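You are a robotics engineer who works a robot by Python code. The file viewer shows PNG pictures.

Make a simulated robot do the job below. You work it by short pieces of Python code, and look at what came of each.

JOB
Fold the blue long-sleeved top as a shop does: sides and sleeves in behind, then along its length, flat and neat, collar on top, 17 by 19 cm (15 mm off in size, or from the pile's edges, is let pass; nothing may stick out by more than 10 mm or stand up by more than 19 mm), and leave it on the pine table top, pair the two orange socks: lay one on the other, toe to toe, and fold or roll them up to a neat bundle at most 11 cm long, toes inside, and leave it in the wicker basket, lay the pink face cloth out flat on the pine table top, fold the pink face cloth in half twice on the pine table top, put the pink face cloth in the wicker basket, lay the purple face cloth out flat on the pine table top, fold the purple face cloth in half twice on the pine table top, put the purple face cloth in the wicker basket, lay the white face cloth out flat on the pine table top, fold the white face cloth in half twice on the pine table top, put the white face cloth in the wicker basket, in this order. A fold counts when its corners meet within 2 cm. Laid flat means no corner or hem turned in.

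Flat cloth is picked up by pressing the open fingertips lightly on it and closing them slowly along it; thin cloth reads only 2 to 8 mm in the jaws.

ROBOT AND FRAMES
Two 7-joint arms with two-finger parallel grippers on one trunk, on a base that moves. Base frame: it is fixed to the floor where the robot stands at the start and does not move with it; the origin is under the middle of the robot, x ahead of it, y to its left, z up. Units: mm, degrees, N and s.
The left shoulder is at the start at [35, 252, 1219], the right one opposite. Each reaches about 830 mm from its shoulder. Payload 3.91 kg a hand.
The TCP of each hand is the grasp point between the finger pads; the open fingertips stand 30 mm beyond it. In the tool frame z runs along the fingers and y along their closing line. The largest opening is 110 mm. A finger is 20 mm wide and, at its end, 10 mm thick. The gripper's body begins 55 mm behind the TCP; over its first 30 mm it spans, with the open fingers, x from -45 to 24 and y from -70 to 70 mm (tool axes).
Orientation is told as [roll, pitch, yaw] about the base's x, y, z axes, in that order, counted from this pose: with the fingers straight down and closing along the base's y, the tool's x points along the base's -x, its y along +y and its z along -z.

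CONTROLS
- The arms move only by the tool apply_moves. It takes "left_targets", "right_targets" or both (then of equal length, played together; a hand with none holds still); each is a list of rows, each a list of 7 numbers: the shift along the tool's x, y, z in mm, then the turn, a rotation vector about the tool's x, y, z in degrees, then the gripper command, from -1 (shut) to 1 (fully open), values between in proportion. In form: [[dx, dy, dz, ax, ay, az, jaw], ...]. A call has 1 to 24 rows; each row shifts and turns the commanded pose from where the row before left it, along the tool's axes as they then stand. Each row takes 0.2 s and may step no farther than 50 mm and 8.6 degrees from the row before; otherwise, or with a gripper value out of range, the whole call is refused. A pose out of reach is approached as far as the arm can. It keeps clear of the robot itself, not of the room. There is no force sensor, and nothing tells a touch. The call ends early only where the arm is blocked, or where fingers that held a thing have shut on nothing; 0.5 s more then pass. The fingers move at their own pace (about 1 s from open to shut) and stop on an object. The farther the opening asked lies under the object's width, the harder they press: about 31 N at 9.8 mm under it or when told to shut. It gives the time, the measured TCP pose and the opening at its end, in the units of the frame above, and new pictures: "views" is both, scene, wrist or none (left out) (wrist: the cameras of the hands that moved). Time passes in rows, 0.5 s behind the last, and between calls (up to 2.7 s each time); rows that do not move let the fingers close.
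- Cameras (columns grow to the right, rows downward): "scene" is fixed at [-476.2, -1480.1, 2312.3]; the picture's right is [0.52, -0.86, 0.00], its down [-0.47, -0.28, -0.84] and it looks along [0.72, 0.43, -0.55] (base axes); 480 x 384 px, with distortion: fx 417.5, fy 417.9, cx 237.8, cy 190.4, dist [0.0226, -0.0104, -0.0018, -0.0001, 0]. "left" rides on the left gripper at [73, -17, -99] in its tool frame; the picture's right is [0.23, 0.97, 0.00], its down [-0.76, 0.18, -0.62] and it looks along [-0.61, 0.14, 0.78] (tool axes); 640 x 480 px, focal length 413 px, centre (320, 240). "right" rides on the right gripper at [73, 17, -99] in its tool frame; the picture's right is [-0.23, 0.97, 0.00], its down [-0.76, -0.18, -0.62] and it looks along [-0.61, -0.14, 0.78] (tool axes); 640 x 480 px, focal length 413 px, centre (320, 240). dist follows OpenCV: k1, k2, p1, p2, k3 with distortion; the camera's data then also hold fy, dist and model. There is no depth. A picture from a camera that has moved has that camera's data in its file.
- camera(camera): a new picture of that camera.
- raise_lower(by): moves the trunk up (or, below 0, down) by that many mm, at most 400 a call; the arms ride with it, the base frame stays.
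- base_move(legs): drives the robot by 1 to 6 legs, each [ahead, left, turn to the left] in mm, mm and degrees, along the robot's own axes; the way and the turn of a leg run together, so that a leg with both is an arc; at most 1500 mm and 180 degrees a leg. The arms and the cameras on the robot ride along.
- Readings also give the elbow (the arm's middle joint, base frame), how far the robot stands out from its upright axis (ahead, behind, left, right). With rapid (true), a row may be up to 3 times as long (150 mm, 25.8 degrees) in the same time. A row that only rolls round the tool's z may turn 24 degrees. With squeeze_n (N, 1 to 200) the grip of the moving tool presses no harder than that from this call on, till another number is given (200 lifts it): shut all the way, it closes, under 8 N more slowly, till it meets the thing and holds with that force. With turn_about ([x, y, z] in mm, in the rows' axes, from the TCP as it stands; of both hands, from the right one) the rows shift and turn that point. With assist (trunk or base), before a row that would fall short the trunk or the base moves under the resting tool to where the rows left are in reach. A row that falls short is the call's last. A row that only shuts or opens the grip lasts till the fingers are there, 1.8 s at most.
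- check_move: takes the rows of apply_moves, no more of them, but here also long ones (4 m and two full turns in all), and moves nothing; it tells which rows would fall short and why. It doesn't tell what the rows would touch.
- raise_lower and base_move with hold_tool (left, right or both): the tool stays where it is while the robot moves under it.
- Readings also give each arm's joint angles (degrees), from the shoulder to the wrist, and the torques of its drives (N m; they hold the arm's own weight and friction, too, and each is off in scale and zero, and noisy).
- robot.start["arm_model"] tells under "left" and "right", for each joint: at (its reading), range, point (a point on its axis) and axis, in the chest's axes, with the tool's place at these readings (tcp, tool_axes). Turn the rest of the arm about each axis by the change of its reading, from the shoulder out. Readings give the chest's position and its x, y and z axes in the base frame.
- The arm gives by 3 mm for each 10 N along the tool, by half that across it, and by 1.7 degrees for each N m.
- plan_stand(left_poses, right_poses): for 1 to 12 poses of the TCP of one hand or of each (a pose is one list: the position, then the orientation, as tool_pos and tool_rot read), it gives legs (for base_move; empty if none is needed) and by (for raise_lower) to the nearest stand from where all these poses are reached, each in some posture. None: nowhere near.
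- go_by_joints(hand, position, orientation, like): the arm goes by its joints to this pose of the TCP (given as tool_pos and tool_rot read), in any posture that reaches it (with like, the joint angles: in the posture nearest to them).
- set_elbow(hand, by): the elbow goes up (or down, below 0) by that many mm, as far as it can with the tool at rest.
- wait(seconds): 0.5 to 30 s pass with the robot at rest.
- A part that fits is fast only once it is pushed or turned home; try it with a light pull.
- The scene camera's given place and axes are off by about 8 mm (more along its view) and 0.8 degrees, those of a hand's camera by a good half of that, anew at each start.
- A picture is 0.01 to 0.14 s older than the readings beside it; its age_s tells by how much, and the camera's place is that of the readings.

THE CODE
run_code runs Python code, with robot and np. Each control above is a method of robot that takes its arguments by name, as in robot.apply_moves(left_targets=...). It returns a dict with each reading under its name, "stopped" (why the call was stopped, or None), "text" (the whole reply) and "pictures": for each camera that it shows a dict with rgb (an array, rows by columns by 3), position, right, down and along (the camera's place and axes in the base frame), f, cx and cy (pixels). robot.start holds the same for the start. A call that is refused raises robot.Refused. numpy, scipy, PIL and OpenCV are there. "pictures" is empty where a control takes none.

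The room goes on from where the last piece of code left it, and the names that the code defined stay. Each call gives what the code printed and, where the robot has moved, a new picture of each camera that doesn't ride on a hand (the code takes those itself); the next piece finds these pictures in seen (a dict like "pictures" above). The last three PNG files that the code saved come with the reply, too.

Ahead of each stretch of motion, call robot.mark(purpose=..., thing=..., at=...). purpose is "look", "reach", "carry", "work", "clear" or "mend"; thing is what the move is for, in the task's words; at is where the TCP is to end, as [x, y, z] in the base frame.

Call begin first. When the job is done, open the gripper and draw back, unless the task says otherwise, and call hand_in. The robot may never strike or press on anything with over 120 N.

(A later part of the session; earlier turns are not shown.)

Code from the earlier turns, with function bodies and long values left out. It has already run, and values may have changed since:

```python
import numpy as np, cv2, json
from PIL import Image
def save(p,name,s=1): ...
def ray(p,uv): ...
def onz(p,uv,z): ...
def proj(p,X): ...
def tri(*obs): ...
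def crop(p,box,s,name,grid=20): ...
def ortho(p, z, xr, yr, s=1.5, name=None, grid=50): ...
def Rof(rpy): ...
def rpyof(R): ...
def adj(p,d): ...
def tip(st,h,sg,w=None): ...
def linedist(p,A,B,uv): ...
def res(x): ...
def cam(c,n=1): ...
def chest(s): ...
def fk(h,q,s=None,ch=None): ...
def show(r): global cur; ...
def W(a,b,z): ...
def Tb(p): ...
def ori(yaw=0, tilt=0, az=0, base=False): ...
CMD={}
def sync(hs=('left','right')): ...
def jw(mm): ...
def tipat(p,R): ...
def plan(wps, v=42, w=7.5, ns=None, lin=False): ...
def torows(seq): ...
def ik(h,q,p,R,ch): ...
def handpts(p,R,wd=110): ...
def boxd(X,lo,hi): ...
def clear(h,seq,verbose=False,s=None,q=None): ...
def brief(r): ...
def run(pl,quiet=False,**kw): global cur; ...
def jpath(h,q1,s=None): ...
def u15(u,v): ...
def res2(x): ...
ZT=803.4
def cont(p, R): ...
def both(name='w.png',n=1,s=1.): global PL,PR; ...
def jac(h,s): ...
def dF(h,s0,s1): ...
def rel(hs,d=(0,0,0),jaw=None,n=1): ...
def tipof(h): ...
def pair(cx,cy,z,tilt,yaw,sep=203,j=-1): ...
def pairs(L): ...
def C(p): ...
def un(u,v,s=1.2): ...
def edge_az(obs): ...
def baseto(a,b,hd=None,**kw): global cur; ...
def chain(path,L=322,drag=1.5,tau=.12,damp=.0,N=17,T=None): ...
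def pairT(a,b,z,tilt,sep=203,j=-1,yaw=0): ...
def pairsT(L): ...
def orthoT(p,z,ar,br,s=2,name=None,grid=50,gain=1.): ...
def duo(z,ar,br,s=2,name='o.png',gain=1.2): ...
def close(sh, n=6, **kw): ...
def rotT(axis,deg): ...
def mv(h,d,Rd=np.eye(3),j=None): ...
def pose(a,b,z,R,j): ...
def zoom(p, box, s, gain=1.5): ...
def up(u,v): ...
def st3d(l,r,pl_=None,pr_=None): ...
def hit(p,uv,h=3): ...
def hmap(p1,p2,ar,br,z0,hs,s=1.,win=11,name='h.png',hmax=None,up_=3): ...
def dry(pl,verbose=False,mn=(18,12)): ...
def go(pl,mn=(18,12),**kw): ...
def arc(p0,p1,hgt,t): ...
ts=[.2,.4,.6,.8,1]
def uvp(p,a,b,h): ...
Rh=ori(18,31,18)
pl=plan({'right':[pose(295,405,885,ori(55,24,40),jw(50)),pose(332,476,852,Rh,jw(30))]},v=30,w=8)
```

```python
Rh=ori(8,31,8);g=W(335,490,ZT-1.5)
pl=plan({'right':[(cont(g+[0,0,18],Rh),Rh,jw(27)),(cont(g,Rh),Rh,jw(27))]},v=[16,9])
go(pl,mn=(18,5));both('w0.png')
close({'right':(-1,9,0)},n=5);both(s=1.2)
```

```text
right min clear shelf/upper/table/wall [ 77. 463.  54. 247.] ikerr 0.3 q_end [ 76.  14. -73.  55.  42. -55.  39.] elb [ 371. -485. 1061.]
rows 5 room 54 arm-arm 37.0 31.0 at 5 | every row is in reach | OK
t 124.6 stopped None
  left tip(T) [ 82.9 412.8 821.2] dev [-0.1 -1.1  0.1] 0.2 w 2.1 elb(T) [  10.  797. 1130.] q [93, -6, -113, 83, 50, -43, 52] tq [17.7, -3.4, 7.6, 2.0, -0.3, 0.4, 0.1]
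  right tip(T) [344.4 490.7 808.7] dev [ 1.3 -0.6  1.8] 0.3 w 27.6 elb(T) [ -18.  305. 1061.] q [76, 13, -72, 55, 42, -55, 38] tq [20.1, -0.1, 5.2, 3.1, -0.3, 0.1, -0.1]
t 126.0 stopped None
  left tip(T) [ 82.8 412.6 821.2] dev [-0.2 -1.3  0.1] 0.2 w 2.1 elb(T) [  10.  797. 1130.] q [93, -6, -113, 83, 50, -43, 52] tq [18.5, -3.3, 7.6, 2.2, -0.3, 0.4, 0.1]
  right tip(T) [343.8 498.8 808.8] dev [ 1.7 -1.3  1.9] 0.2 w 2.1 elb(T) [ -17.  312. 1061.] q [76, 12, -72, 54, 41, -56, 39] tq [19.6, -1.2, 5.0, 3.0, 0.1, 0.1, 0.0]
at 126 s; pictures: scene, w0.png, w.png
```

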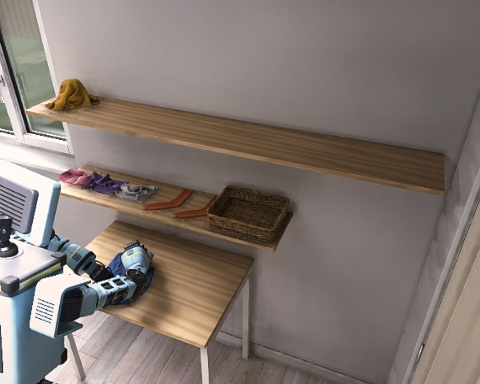

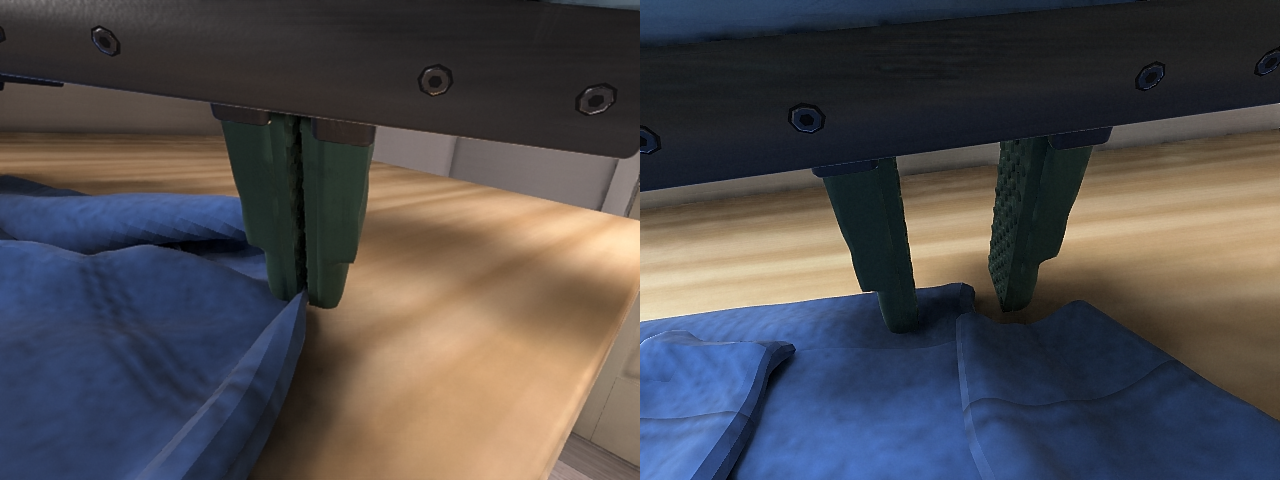

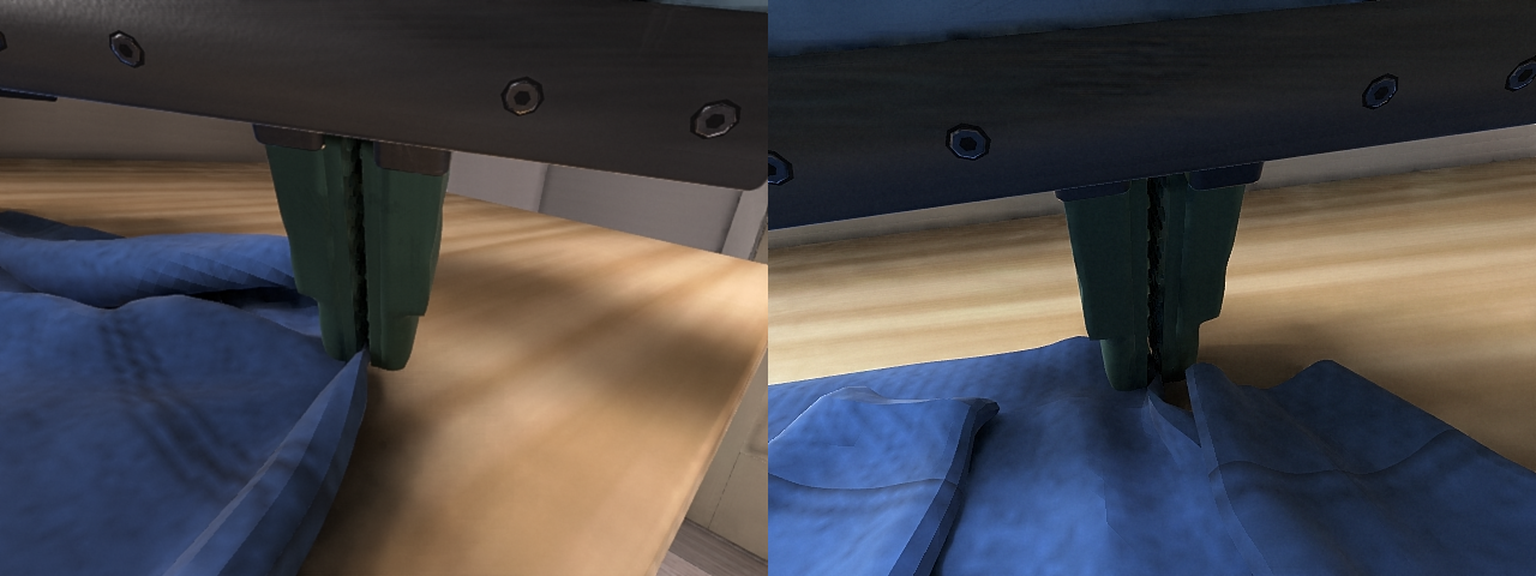

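```python
L_=[pose(83,414,822,CMD['left'][1],-1)]+[pose(*arc((83,414,822),(86,570,829),58,t),ori(-58+110*t,36-14*t*t,-58+38*t),-1) for t in ts]
R_=[pose(352,499,815,CMD['right'][1],-1)]+[pose(*arc((352,499,815),(352,543,819),13,t),ori(8-8*t,31,10+4*t),-1) for t in ts]
pl=plan({'left':L_,'right':R_},v=[6,24,24,24,24,24],w=7)
robot.mark(purpose='work',thing='blue long-sleeved top',at=pl['left'][-1][0].round().tolist())
go(pl);both(s=1.2,n=2);S5=cam('scene',4);orthoT(S5,ZT+10,(-10,430),(400,820),2,'o.png',gain=1.3);
```

```text
left min clear shelf/upper/table/wall [242. 447.  63. 464.] ikerr 0.2 q_end [ 75.  13. -88. 102.  38. -83. 142.] elb [ 275.  108. 1045.]
right min clear shelf/upper/table/wall [ 83. 476.  54. 240.] ikerr 0.2 q_end [ 77.   6. -69.  47.  42. -54.  44.] elb [ 371. -440. 1066.]
rows 18 room 58 arm-arm 23.0 15.0 at 9 | every row is in reach | OK
t 130.0 stopped None
  left tip(T) [ 86.2 569.1 829. ] dev [ 0.1 -0.9 -0. ] 0.1 w 2.1 elb(T) [ -26.  905. 1043.] q [74, 13, -88, 102, 38, -83, 141] tq [16.8, -2.6, 6.8, 5.0, -0.4, 0.1, 0.1]
  right tip(T) [353.4 542.2 819.4] dev [ 1.4 -0.8  0.4] 0.1 w 2.1 elb(T) [  -9.  348. 1069.] q [78, 6, -71, 47, 44, -54, 44] tq [22.4, -0.3, 5.4, 3.9, -0.3, 0.4, 0.0]
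at 130 s; pictures: scene, w.png, o.png
```

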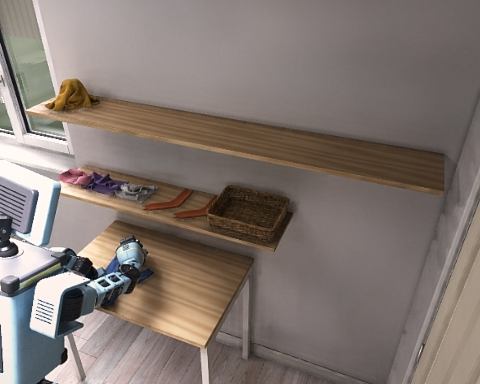

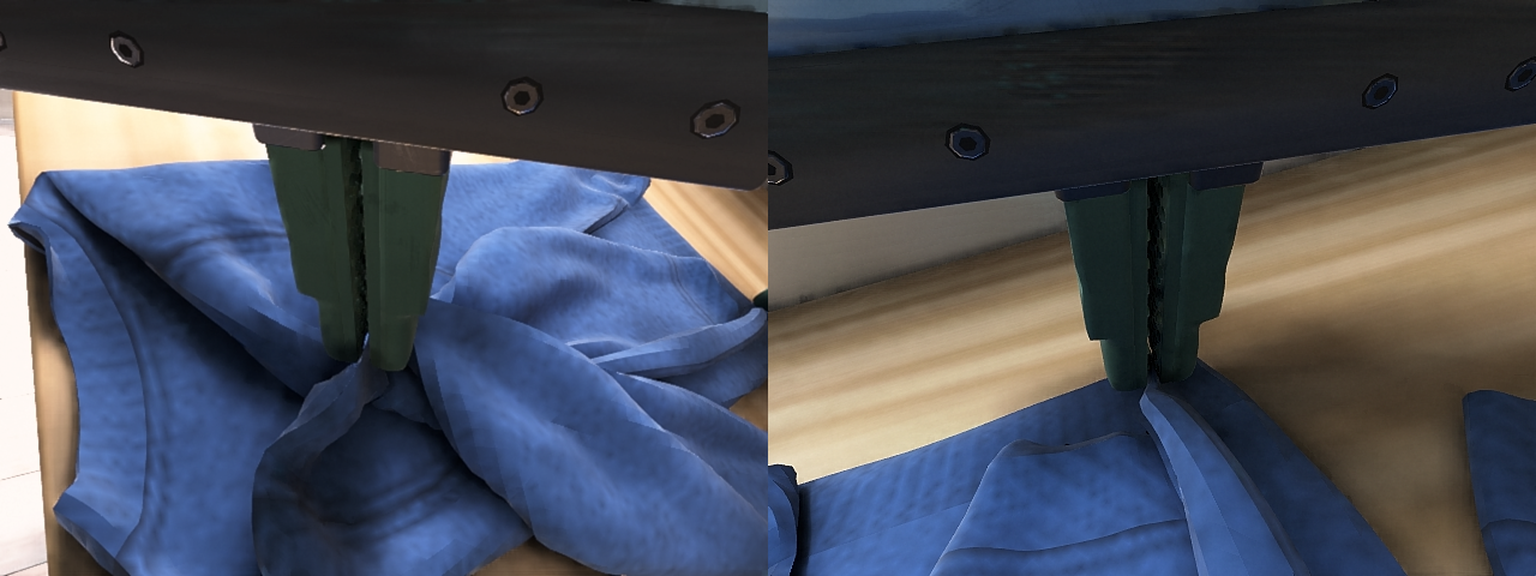

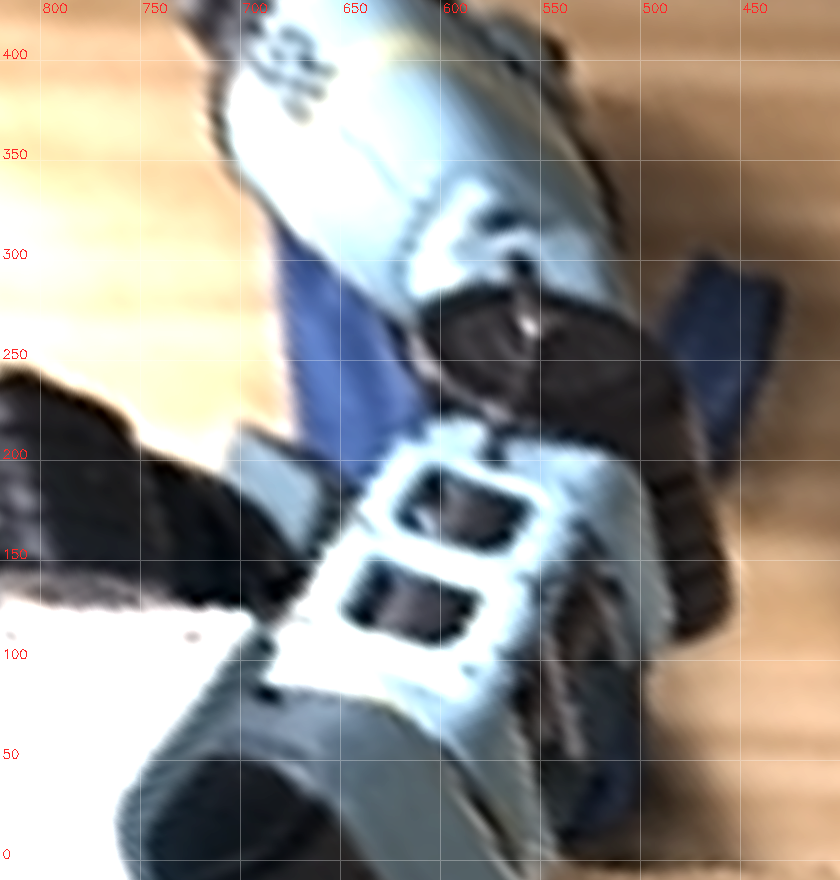

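```python
for h in(8,14):
    print(h,'right fold',hit(PL,[(395,478),(440,450)],h).tolist(),'left fold',hit(PL,[(35,143),(120,135),(200,132)],h).tolist(),'collar',hit(PL,[(8,183),(45,425),(118,330)],h-2).tolist())
    print('  hem right fold',hit(PR,[(360,300),(450,380),(520,470)],h).tolist())
```

```text
8 right fold [[95.5, 502.2], [117.7, 502.8]] left fold [[8.7, 659.9], [40.0, 666.1], [76.5, 670.1]] collar [[-0.8, 640.7], [3.6, 552.0], [24.9, 574.9]]
  hem right fold [[356.1, 526.7], [306.6, 514.7], [278.9, 512.9]]
14 right fold [[91.6, 502.5], [112.8, 503.2]] left fold [[8.8, 653.1], [38.6, 659.0], [73.5, 662.8]] collar [[-0.3, 634.8], [3.9, 550.1], [24.2, 572.0]]
  hem right fold [[346.6, 527.9], [300.7, 516.8], [275.0, 515.1]]
at 130 s; pictures: none, as the robot has not moved
```

```python
Rl=CMD['left'][1];Rr=CMD['right'][1]
pl=plan({'right':[pose(352,546,819,Rr,jw(20)),pose(350,550,813,Rr,jw(26)),pose(346,550,852,Rr,jw(34)),pose(235,485,905,ori(15,15,15),jw(70)),pose(130,440,945,ori(28,4,20),jw(110))],
         'left':[pose(86,570,829,Rl,jw(20)),pose(86,572,836,Rl,jw(30)),pose(84,575,875,Rl,jw(40)),pose(70,630,930,ori(10,12,-20),jw(80)),pose(55,690,960,ori(-15,4,-20),jw(110))]},ns=[2,2,2,5,4])
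robot.mark(purpose='clear',thing='blue long-sleeved top',at=pl['right'][-1][0].round().tolist())
go(pl);both(s=1.2,n=3);duo(ZT+10,(-10,400),(390,740),2.2)
```

```text
left min clear shelf/upper/table/wall [209. 399.  77. 469.] ikerr 0.0 q_end [ 95.  30. -85. 117.  77. -92.  71.] elb [ 278.  205. 1163.]
right min clear shelf/upper/table/wall [ 53. 375.  59. 241.] ikerr 0.0 q_end [ 83.  37. -69. 106.  71. -98.  35.] elb [ 363. -616. 1117.]
rows 15 room 53 arm-arm 60.0 51.0 at 4 | every row is in reach | OK
t 133.5 stopped None
  left tip(T) [ 54.7 689.  959.4] dev [-0.4 -1.1 -0.6] 0.2 w 109.8 elb(T) [  -9.  999. 1162.] q [95, 30, -85, 117, 77, -93, 71] tq [18.2, -0.9, 7.6, 2.4, -0.1, -0.1, 0.1]
  right tip(T) [130.4 439.3 945.1] dev [ 0.3 -0.7  0.1] 0.2 w 110.1 elb(T) [ -46.  176. 1113.] q [82, 37, -68, 106, 70, -98, 35] tq [19.0, 1.9, 8.2, 2.5, 0.0, -0.1, -0.0]
at 133 s; pictures: scene, w.png, o.png
```

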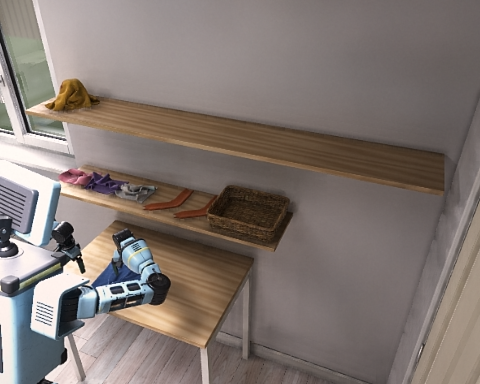

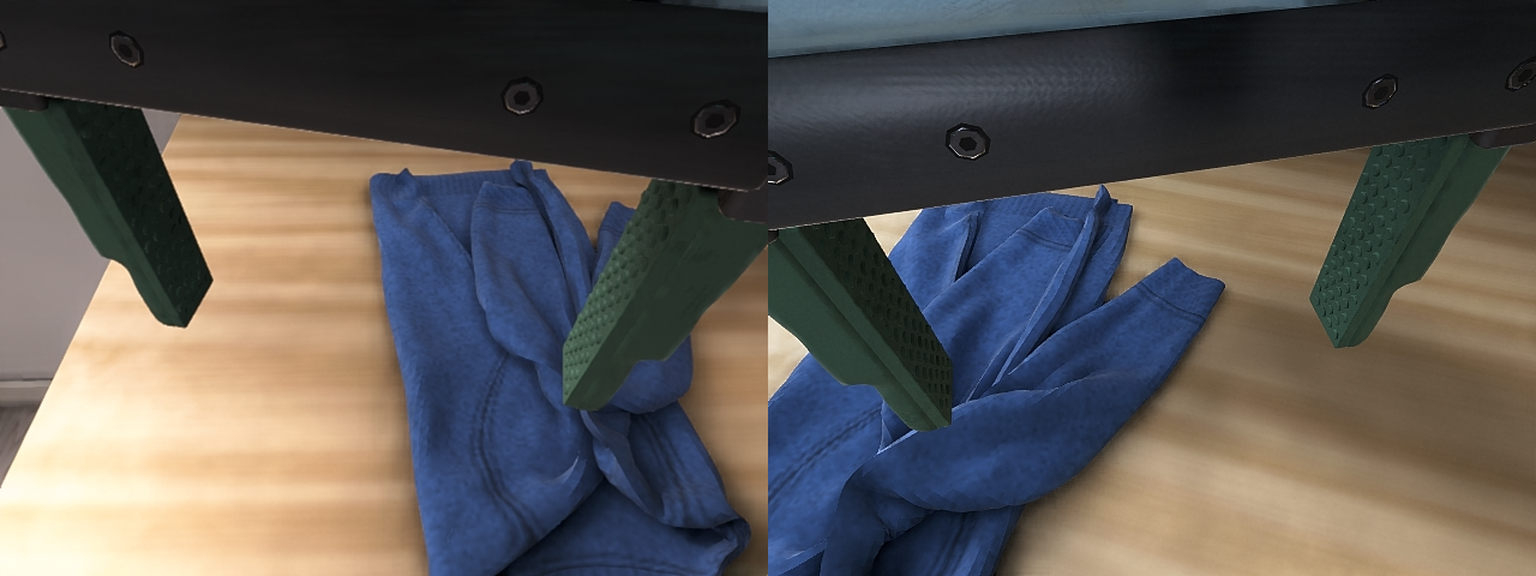

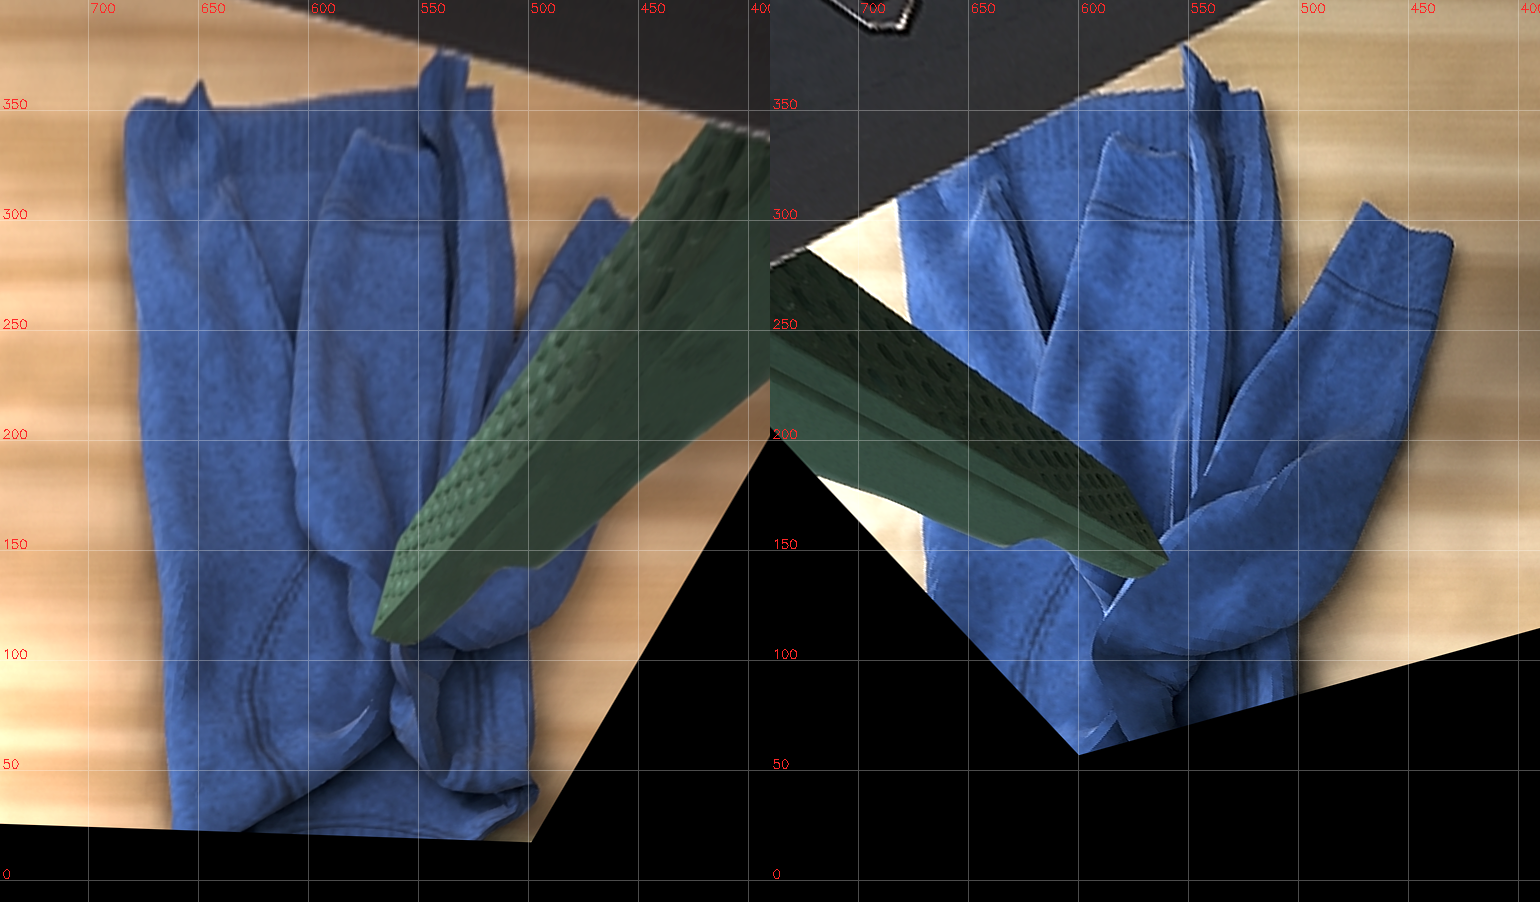

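```python
Rc=ori(68,22,68);g=W(289,444,ZT-1.5)
pl=plan({'right':[pose(235,440,890,ori(52,14,52),jw(60)),(cont(g+[0,0,24],Rc),Rc,jw(32)),(cont(g,Rc),Rc,jw(32))]},v=[40,30,10])
robot.mark(purpose='reach',thing='blue long-sleeved top',at=cont(g,Rc).round().tolist())
go(pl);both('w0.png')
close({'right':(-11,4,0)},n=5);both(s=1.2)
```

```text
right min clear shelf/upper/table/wall [ 48. 375.  72. 241.] ikerr 0.2 q_end [ 77.  20. -66.  49.  77. -66. -47.] elb [ 373. -521. 1070.]
rows 9 room 48 arm-arm 109.0 124.0 at 0 | every row is in reach | OK
t 135.7 stopped None
  left tip(T) [ 54.2 688.9 959.9] dev [-0.9 -1.2 -0.1] 0.3 w 109.8 elb(T) [  -8.  998. 1162.] q [95, 30, -85, 117, 77, -93, 71] tq [17.3, 0.0, 7.4, 2.0, -0.1, 0.1, 0.0]
  right tip(T) [292.7 451.7 807.1] dev [ 0.2 -0.7  1.6] 0.4 w 32.4 elb(T) [ -21.  266. 1070.] q [77, 20, -66, 50, 77, -66, -46] tq [20.4, 2.1, 5.3, 3.2, 0.1, 0.2, -0.1]
t 137.0 stopped None
  left tip(T) [ 54.5 688.9 959.6] dev [-0.6 -1.1 -0.4] 0.3 w 109.8 elb(T) [  -8.  998. 1161.] q [95, 30, -85, 117, 77, -93, 71] tq [18.1, -0.7, 7.8, 2.4, -0.1, -0.0, 0.1]
  right tip(T) [283.1 455.2 806.9] dev [ 1.7 -0.9  1.4] 0.2 w 2.4 elb(T) [ -26.  257. 1067.] q [76, 22, -66, 54, 76, -66, -43] tq [20.2, 2.5, 5.0, 3.8, 0.1, -0.1, 0.0]
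at 137 s; pictures: scene, w0.png, w.png
```

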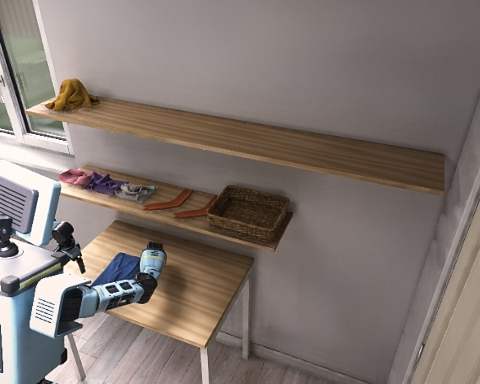

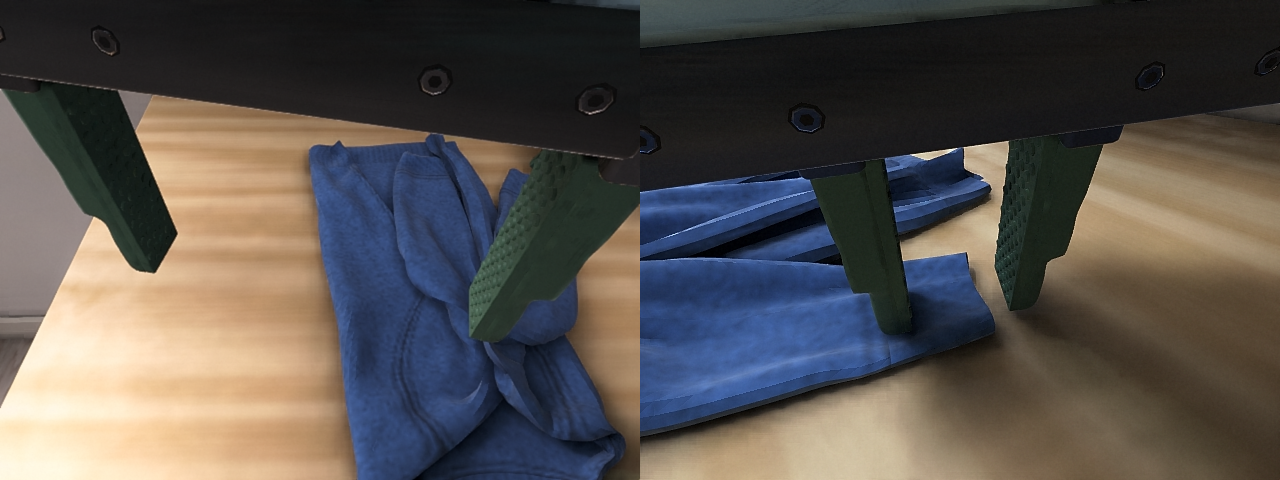

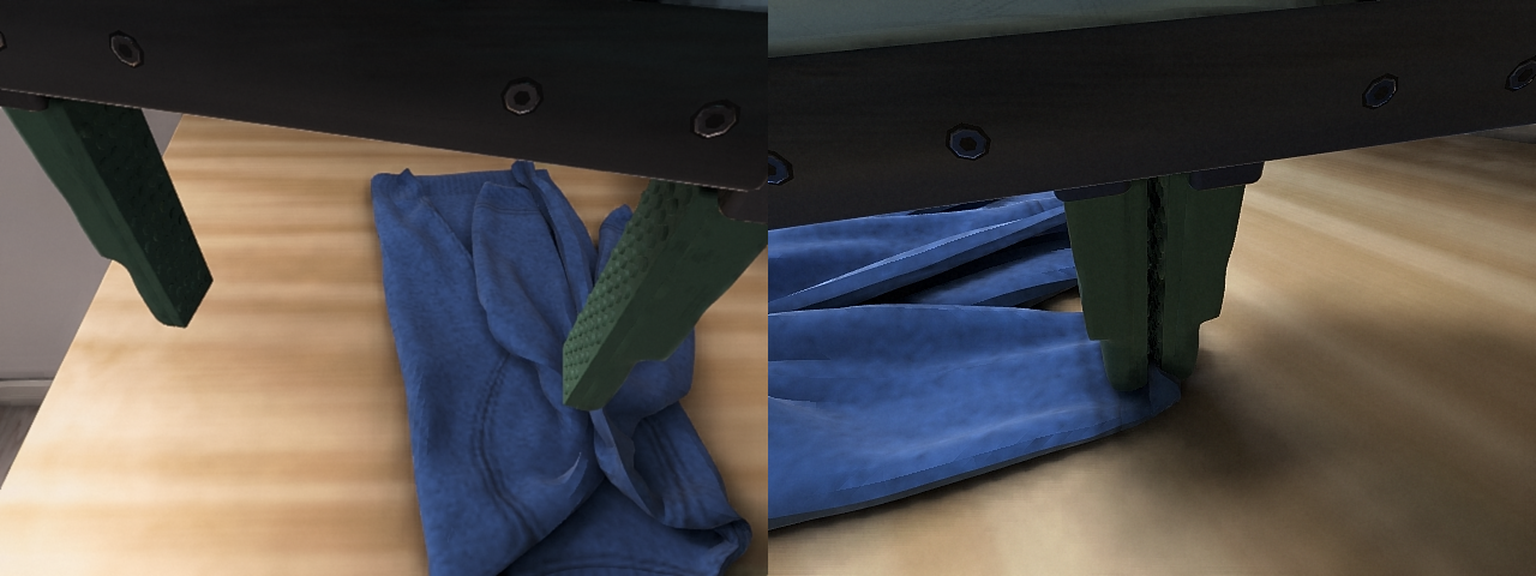

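```python
pl=plan({'right':[pose(280,470,852,ori(72,24,55),-1),pose(285,550,884,ori(90,28,42),-1),pose(300,628,858,ori(106,34,34),-1),pose(310,626,828,ori(107,35,32),-1)]},v=[20,28,28,14])
robot.mark(purpose='work',thing='blue long-sleeved top',at=pl['right'][-1][0].round().tolist())
go(pl);both(s=1.2,n=2);orthoT(PL,ZT+12,(-10,400),(420,740),2.5,'o.png',gain=1.3);
```

```text
right min clear shelf/upper/table/wall [ 62. 428.  52. 252.] ikerr 0.0 q_end [ 79.   7. -80.  58.  49. -48. -50.] elb [ 374. -445. 1069.]
rows 11 room 52 arm-arm 216.0 80.0 at 9 | every row is in reach | OK
t 139.7 stopped None
  left tip(T) [ 54.6 688.8 959.9] dev [-0.5 -1.2 -0.1] 0.3 w 109.8 elb(T) [  -9.  998. 1162.] q [95, 30, -85, 117, 77, -93, 71] tq [17.7, -0.1, 7.7, 2.2, -0.1, 0.0, 0.1]
  right tip(T) [310.9 625.2 828. ] dev [ 0.9 -0.8  0. ] 0.1 w 2.4 elb(T) [  -8.  343. 1072.] q [79, 7, -81, 58, 50, -48, -50] tq [22.0, -0.9, 6.4, 3.8, -0.2, 0.4, -0.0]
at 140 s; pictures: scene, w.png, o.png
```

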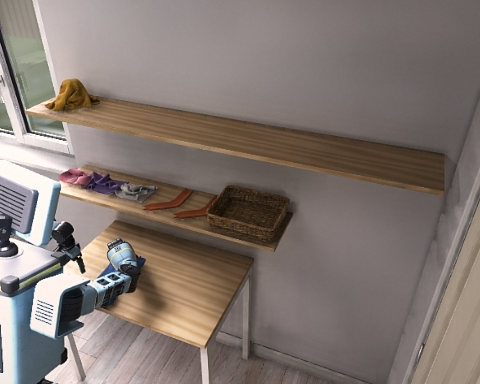

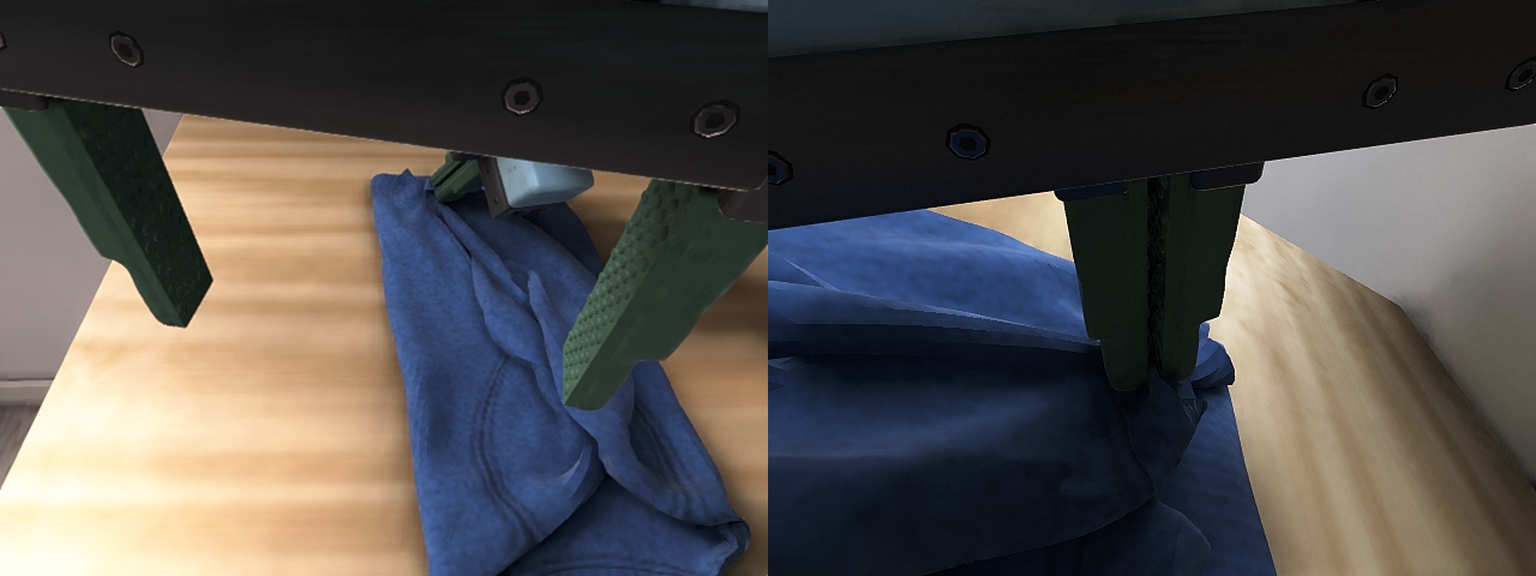

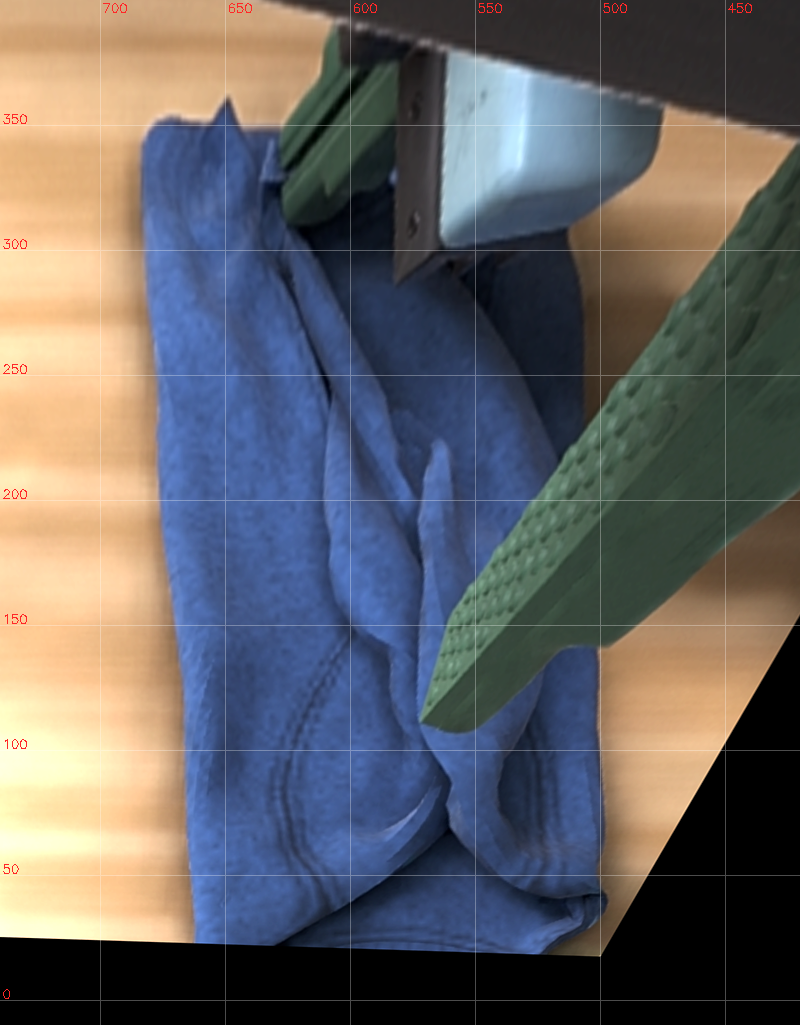

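```python
pl=plan({'right':[pose(275,655,875,ori(112,34,40),-1),pose(222,716,868,ori(128,32,50),-1),pose(255,685,850,ori(108,34,42),-1),pose(305,642,826,ori(92,36,34),-1)],
         'left':[pose(45,730,965,ori(-20,4,-20),1),pose(35,770,970,ori(-28,4,-20),1),pose(35,770,970,ori(-28,4,-20),1),pose(40,740,965,ori(-22,4,-20),1)]},v=[26,26,22,20])
robot.mark(purpose='work',thing='blue long-sleeved top',at=pl['right'][-1][0].round().tolist())
go(pl);both(s=1.2,n=2);orthoT(PL,ZT+12,(-10,400),(420,740),2.5,'o.png',gain=1.3);
```

```text
left min clear shelf/upper/table/wall [209. 399. 239. 491.] ikerr 0.3 q_end [ 95.  40. -84. 124.  78. -92.  62.] elb [ 244.  248. 1169.]
right min clear shelf/upper/table/wall [ 99. 455.  49. 269.] ikerr 0.1 q_end [ 77.   5. -77.  57.  47. -48. -36.] elb [ 368. -437. 1061.]
rows 12 room 49 arm-arm 82.0 74.0 at 5 | every row is in reach | OK
t 142.5 stopped None
  left tip(T) [ 40.5 739.5 964.2] dev [ 0.4 -0.5 -0.8] 0.2 w 109.8 elb(T) [ -35. 1046. 1165.] q [94, 40, -83, 124, 78, -93, 62] tq [16.1, 0.4, 7.4, 2.4, -0.1, 0.1, 0.0]
  right tip(T) [306.5 641.2 826.4] dev [ 1.5 -0.9  0.3] 0.3 w 2.4 elb(T) [ -14.  352. 1059.] q [77, 5, -76, 57, 47, -48, -36] tq [20.8, -0.6, 6.5, 4.2, -0.3, 0.4, 0.1]
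at 142 s; pictures: scene, w.png, o.png
```

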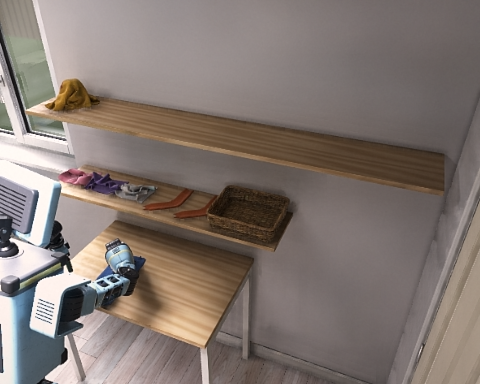

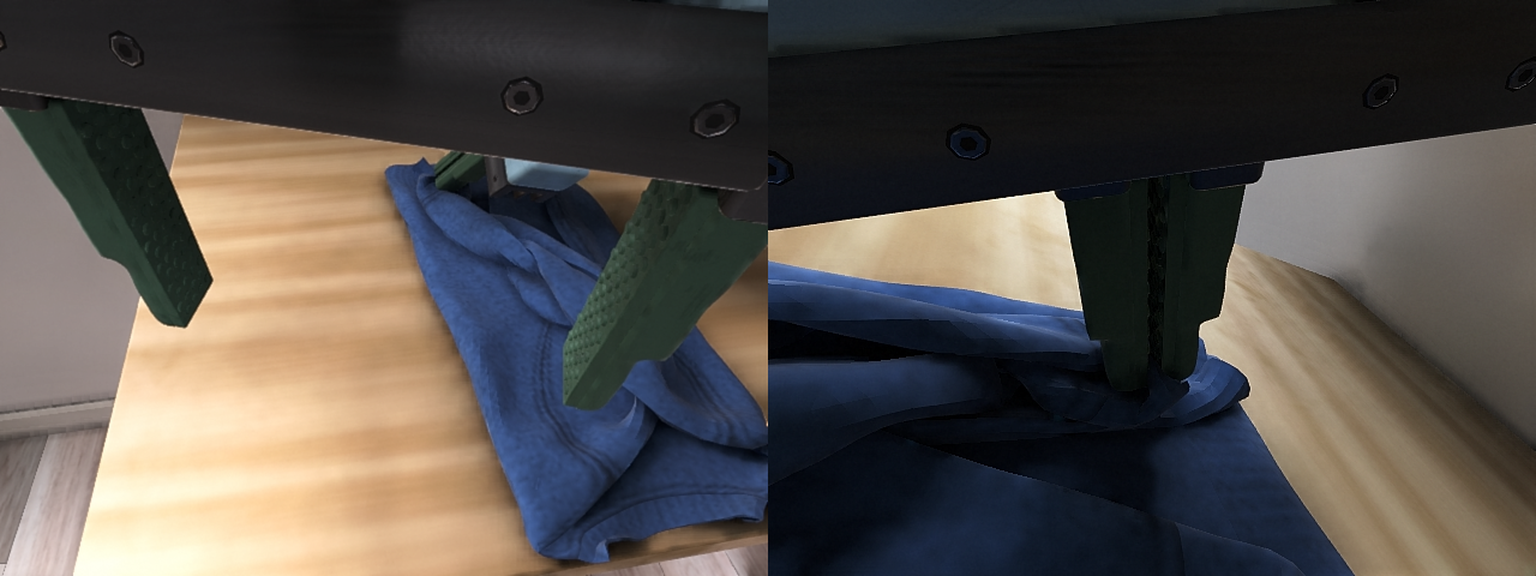

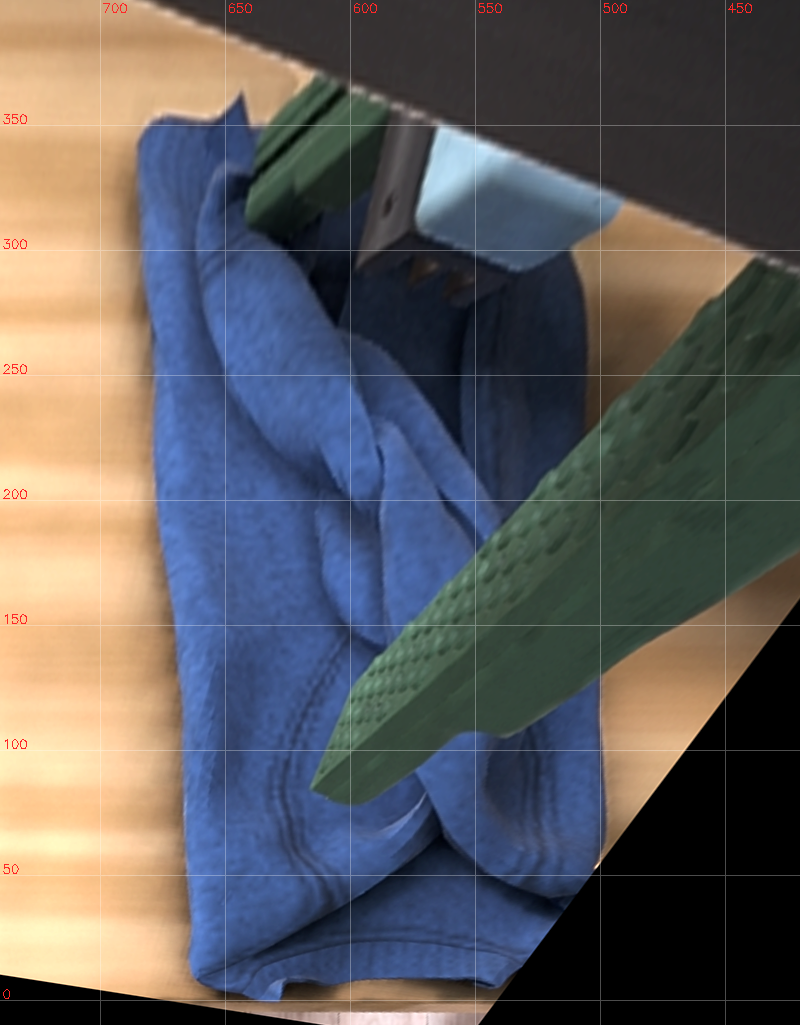

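```python
Rr=CMD['right'][1]
pl=plan({'right':[pose(311,642,829,Rr,jw(22)),pose(305,635,870,Rr,jw(36)),pose(190,560,920,ori(50,18,30),jw(70)),pose(45,495,960,ori(8,4,10),jw(110))],
         'left':[mv('left',(0,0,0)),mv('left',(0,0,0)),pose(42,715,963,ori(-12,4,-10),1),pose(45,690,960,ori(-4,4,-10),1)]},ns=[2,2,6,6])
robot.mark(purpose='clear',thing='blue long-sleeved top',at=pl['right'][-1][0].round().tolist())
go(pl);both(s=1.2,n=6);duo(ZT+14,(-20,400),(440,740),2.5)
H,Q=hmap(PL,PR,(0,370),(470,710),ZT,np.arange(-2,56,1.),up_=3,win=9)
```

```text
left min clear shelf/upper/table/wall [217. 404. 239. 500.] ikerr 0.1 q_end [ 94.  30. -83. 119.  76. -95.  84.] elb [ 277.  203. 1155.]
right min clear shelf/upper/table/wall [ 76. 396.  49. 269.] ikerr 0.1 q_end [  74.   29.  -61.  121.   66. -112.   71.] elb [ 359. -577. 1069.]
rows 16 room 50 arm-arm 124.0 41.0 at 15 | every row is in reach | OK
t 146.2 stopped None
  left tip(T) [ 44.7 689.4 959.6] dev [-0.3 -0.6 -0.4] 0.1 w 109.8 elb(T) [  -9.  998. 1157.] q [94, 30, -84, 119, 76, -94, 84] tq [17.9, -0.2, 7.6, 2.5, -0.1, 0.0, 0.1]
  right tip(T) [ 45.9 494.3 959.4] dev [ 0.8 -0.6 -0.6] 0.4 w 110.1 elb(T) [ -32.  196. 1117.] q [84, 33, -73, 121, 72, -102, 75] tq [17.3, 1.5, 7.9, 2.1, 0.0, -0.0, -0.1]
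at 146 s; pictures: scene, w.png, o.png, h.png
```

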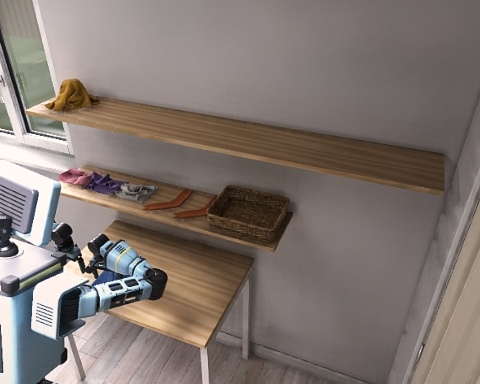

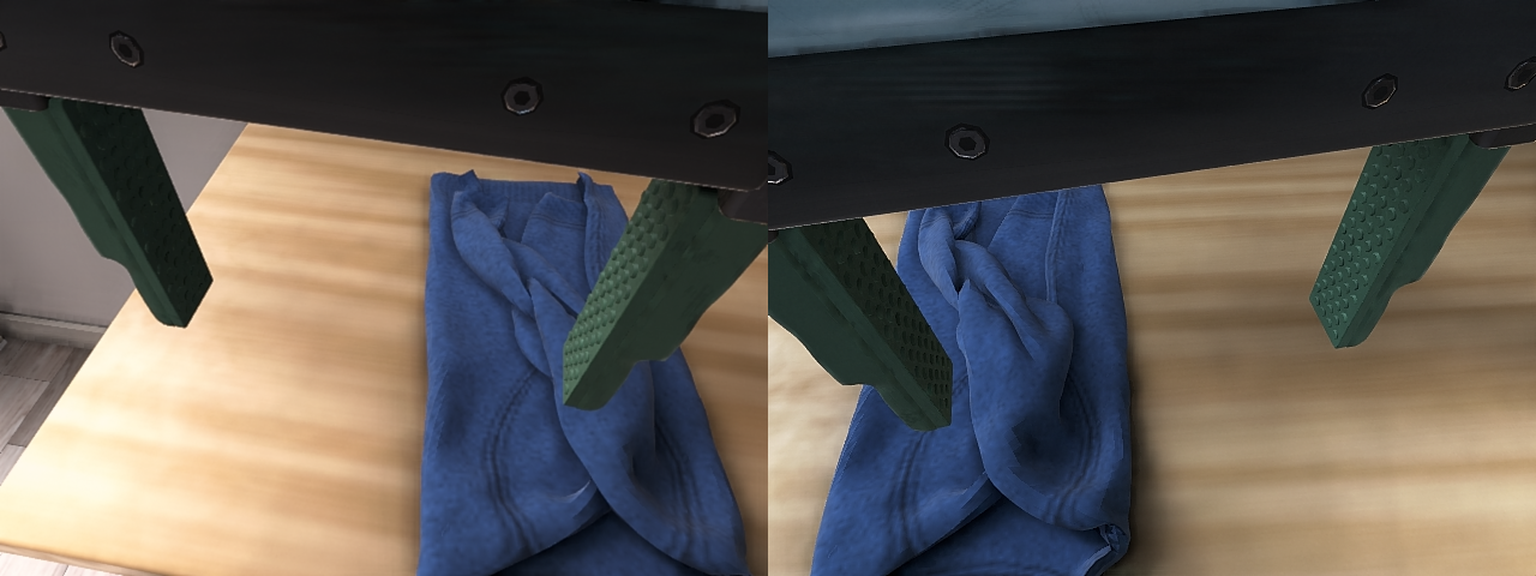

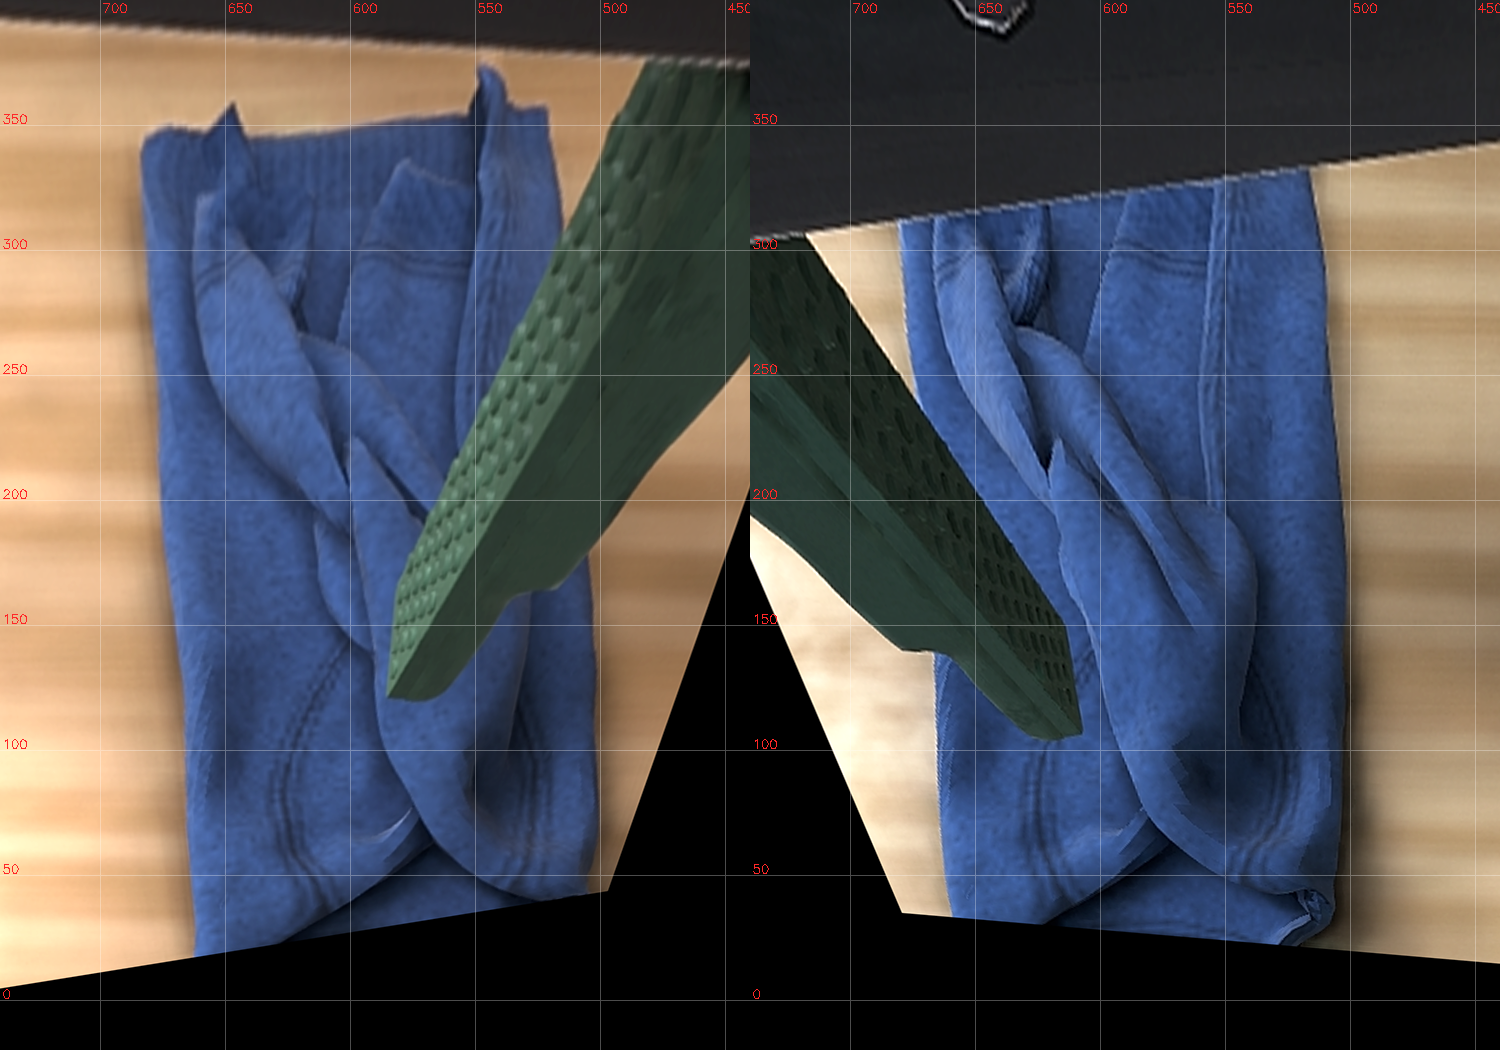

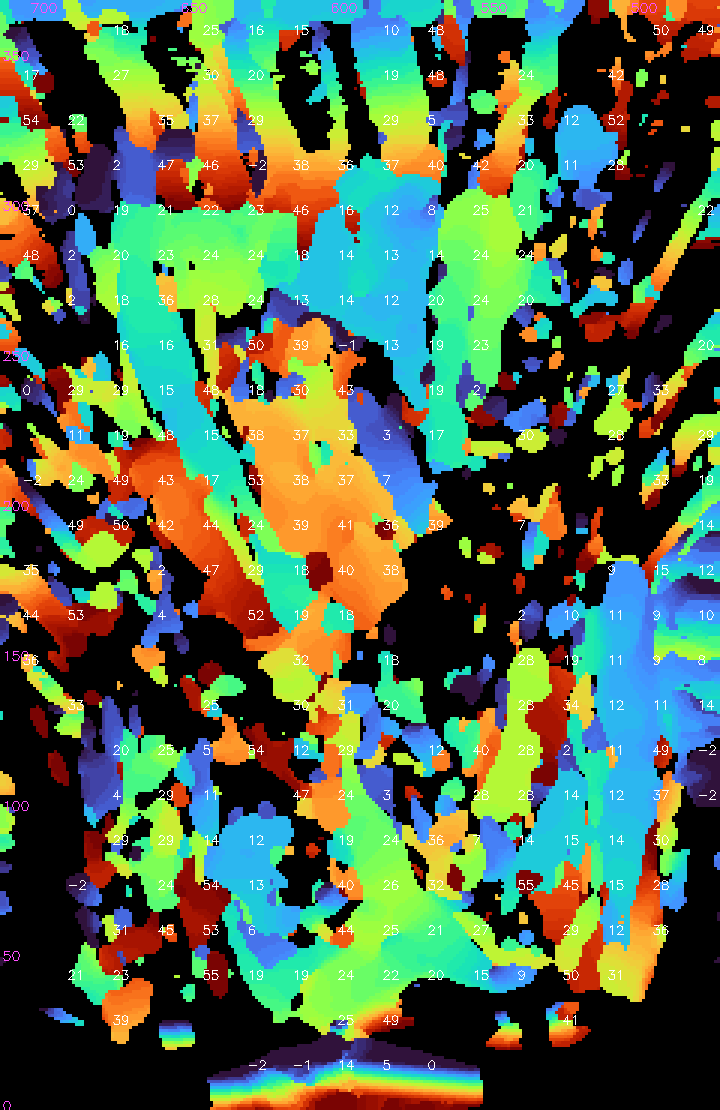

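```python
Image.fromarray(np.hstack([zoom(PL,(345,130,640,480),3,1.8),zoom(PR,(90,130,320,480),3,1.8)])).save('a.png')
```

```text
at 146 s; pictures: a.png
```

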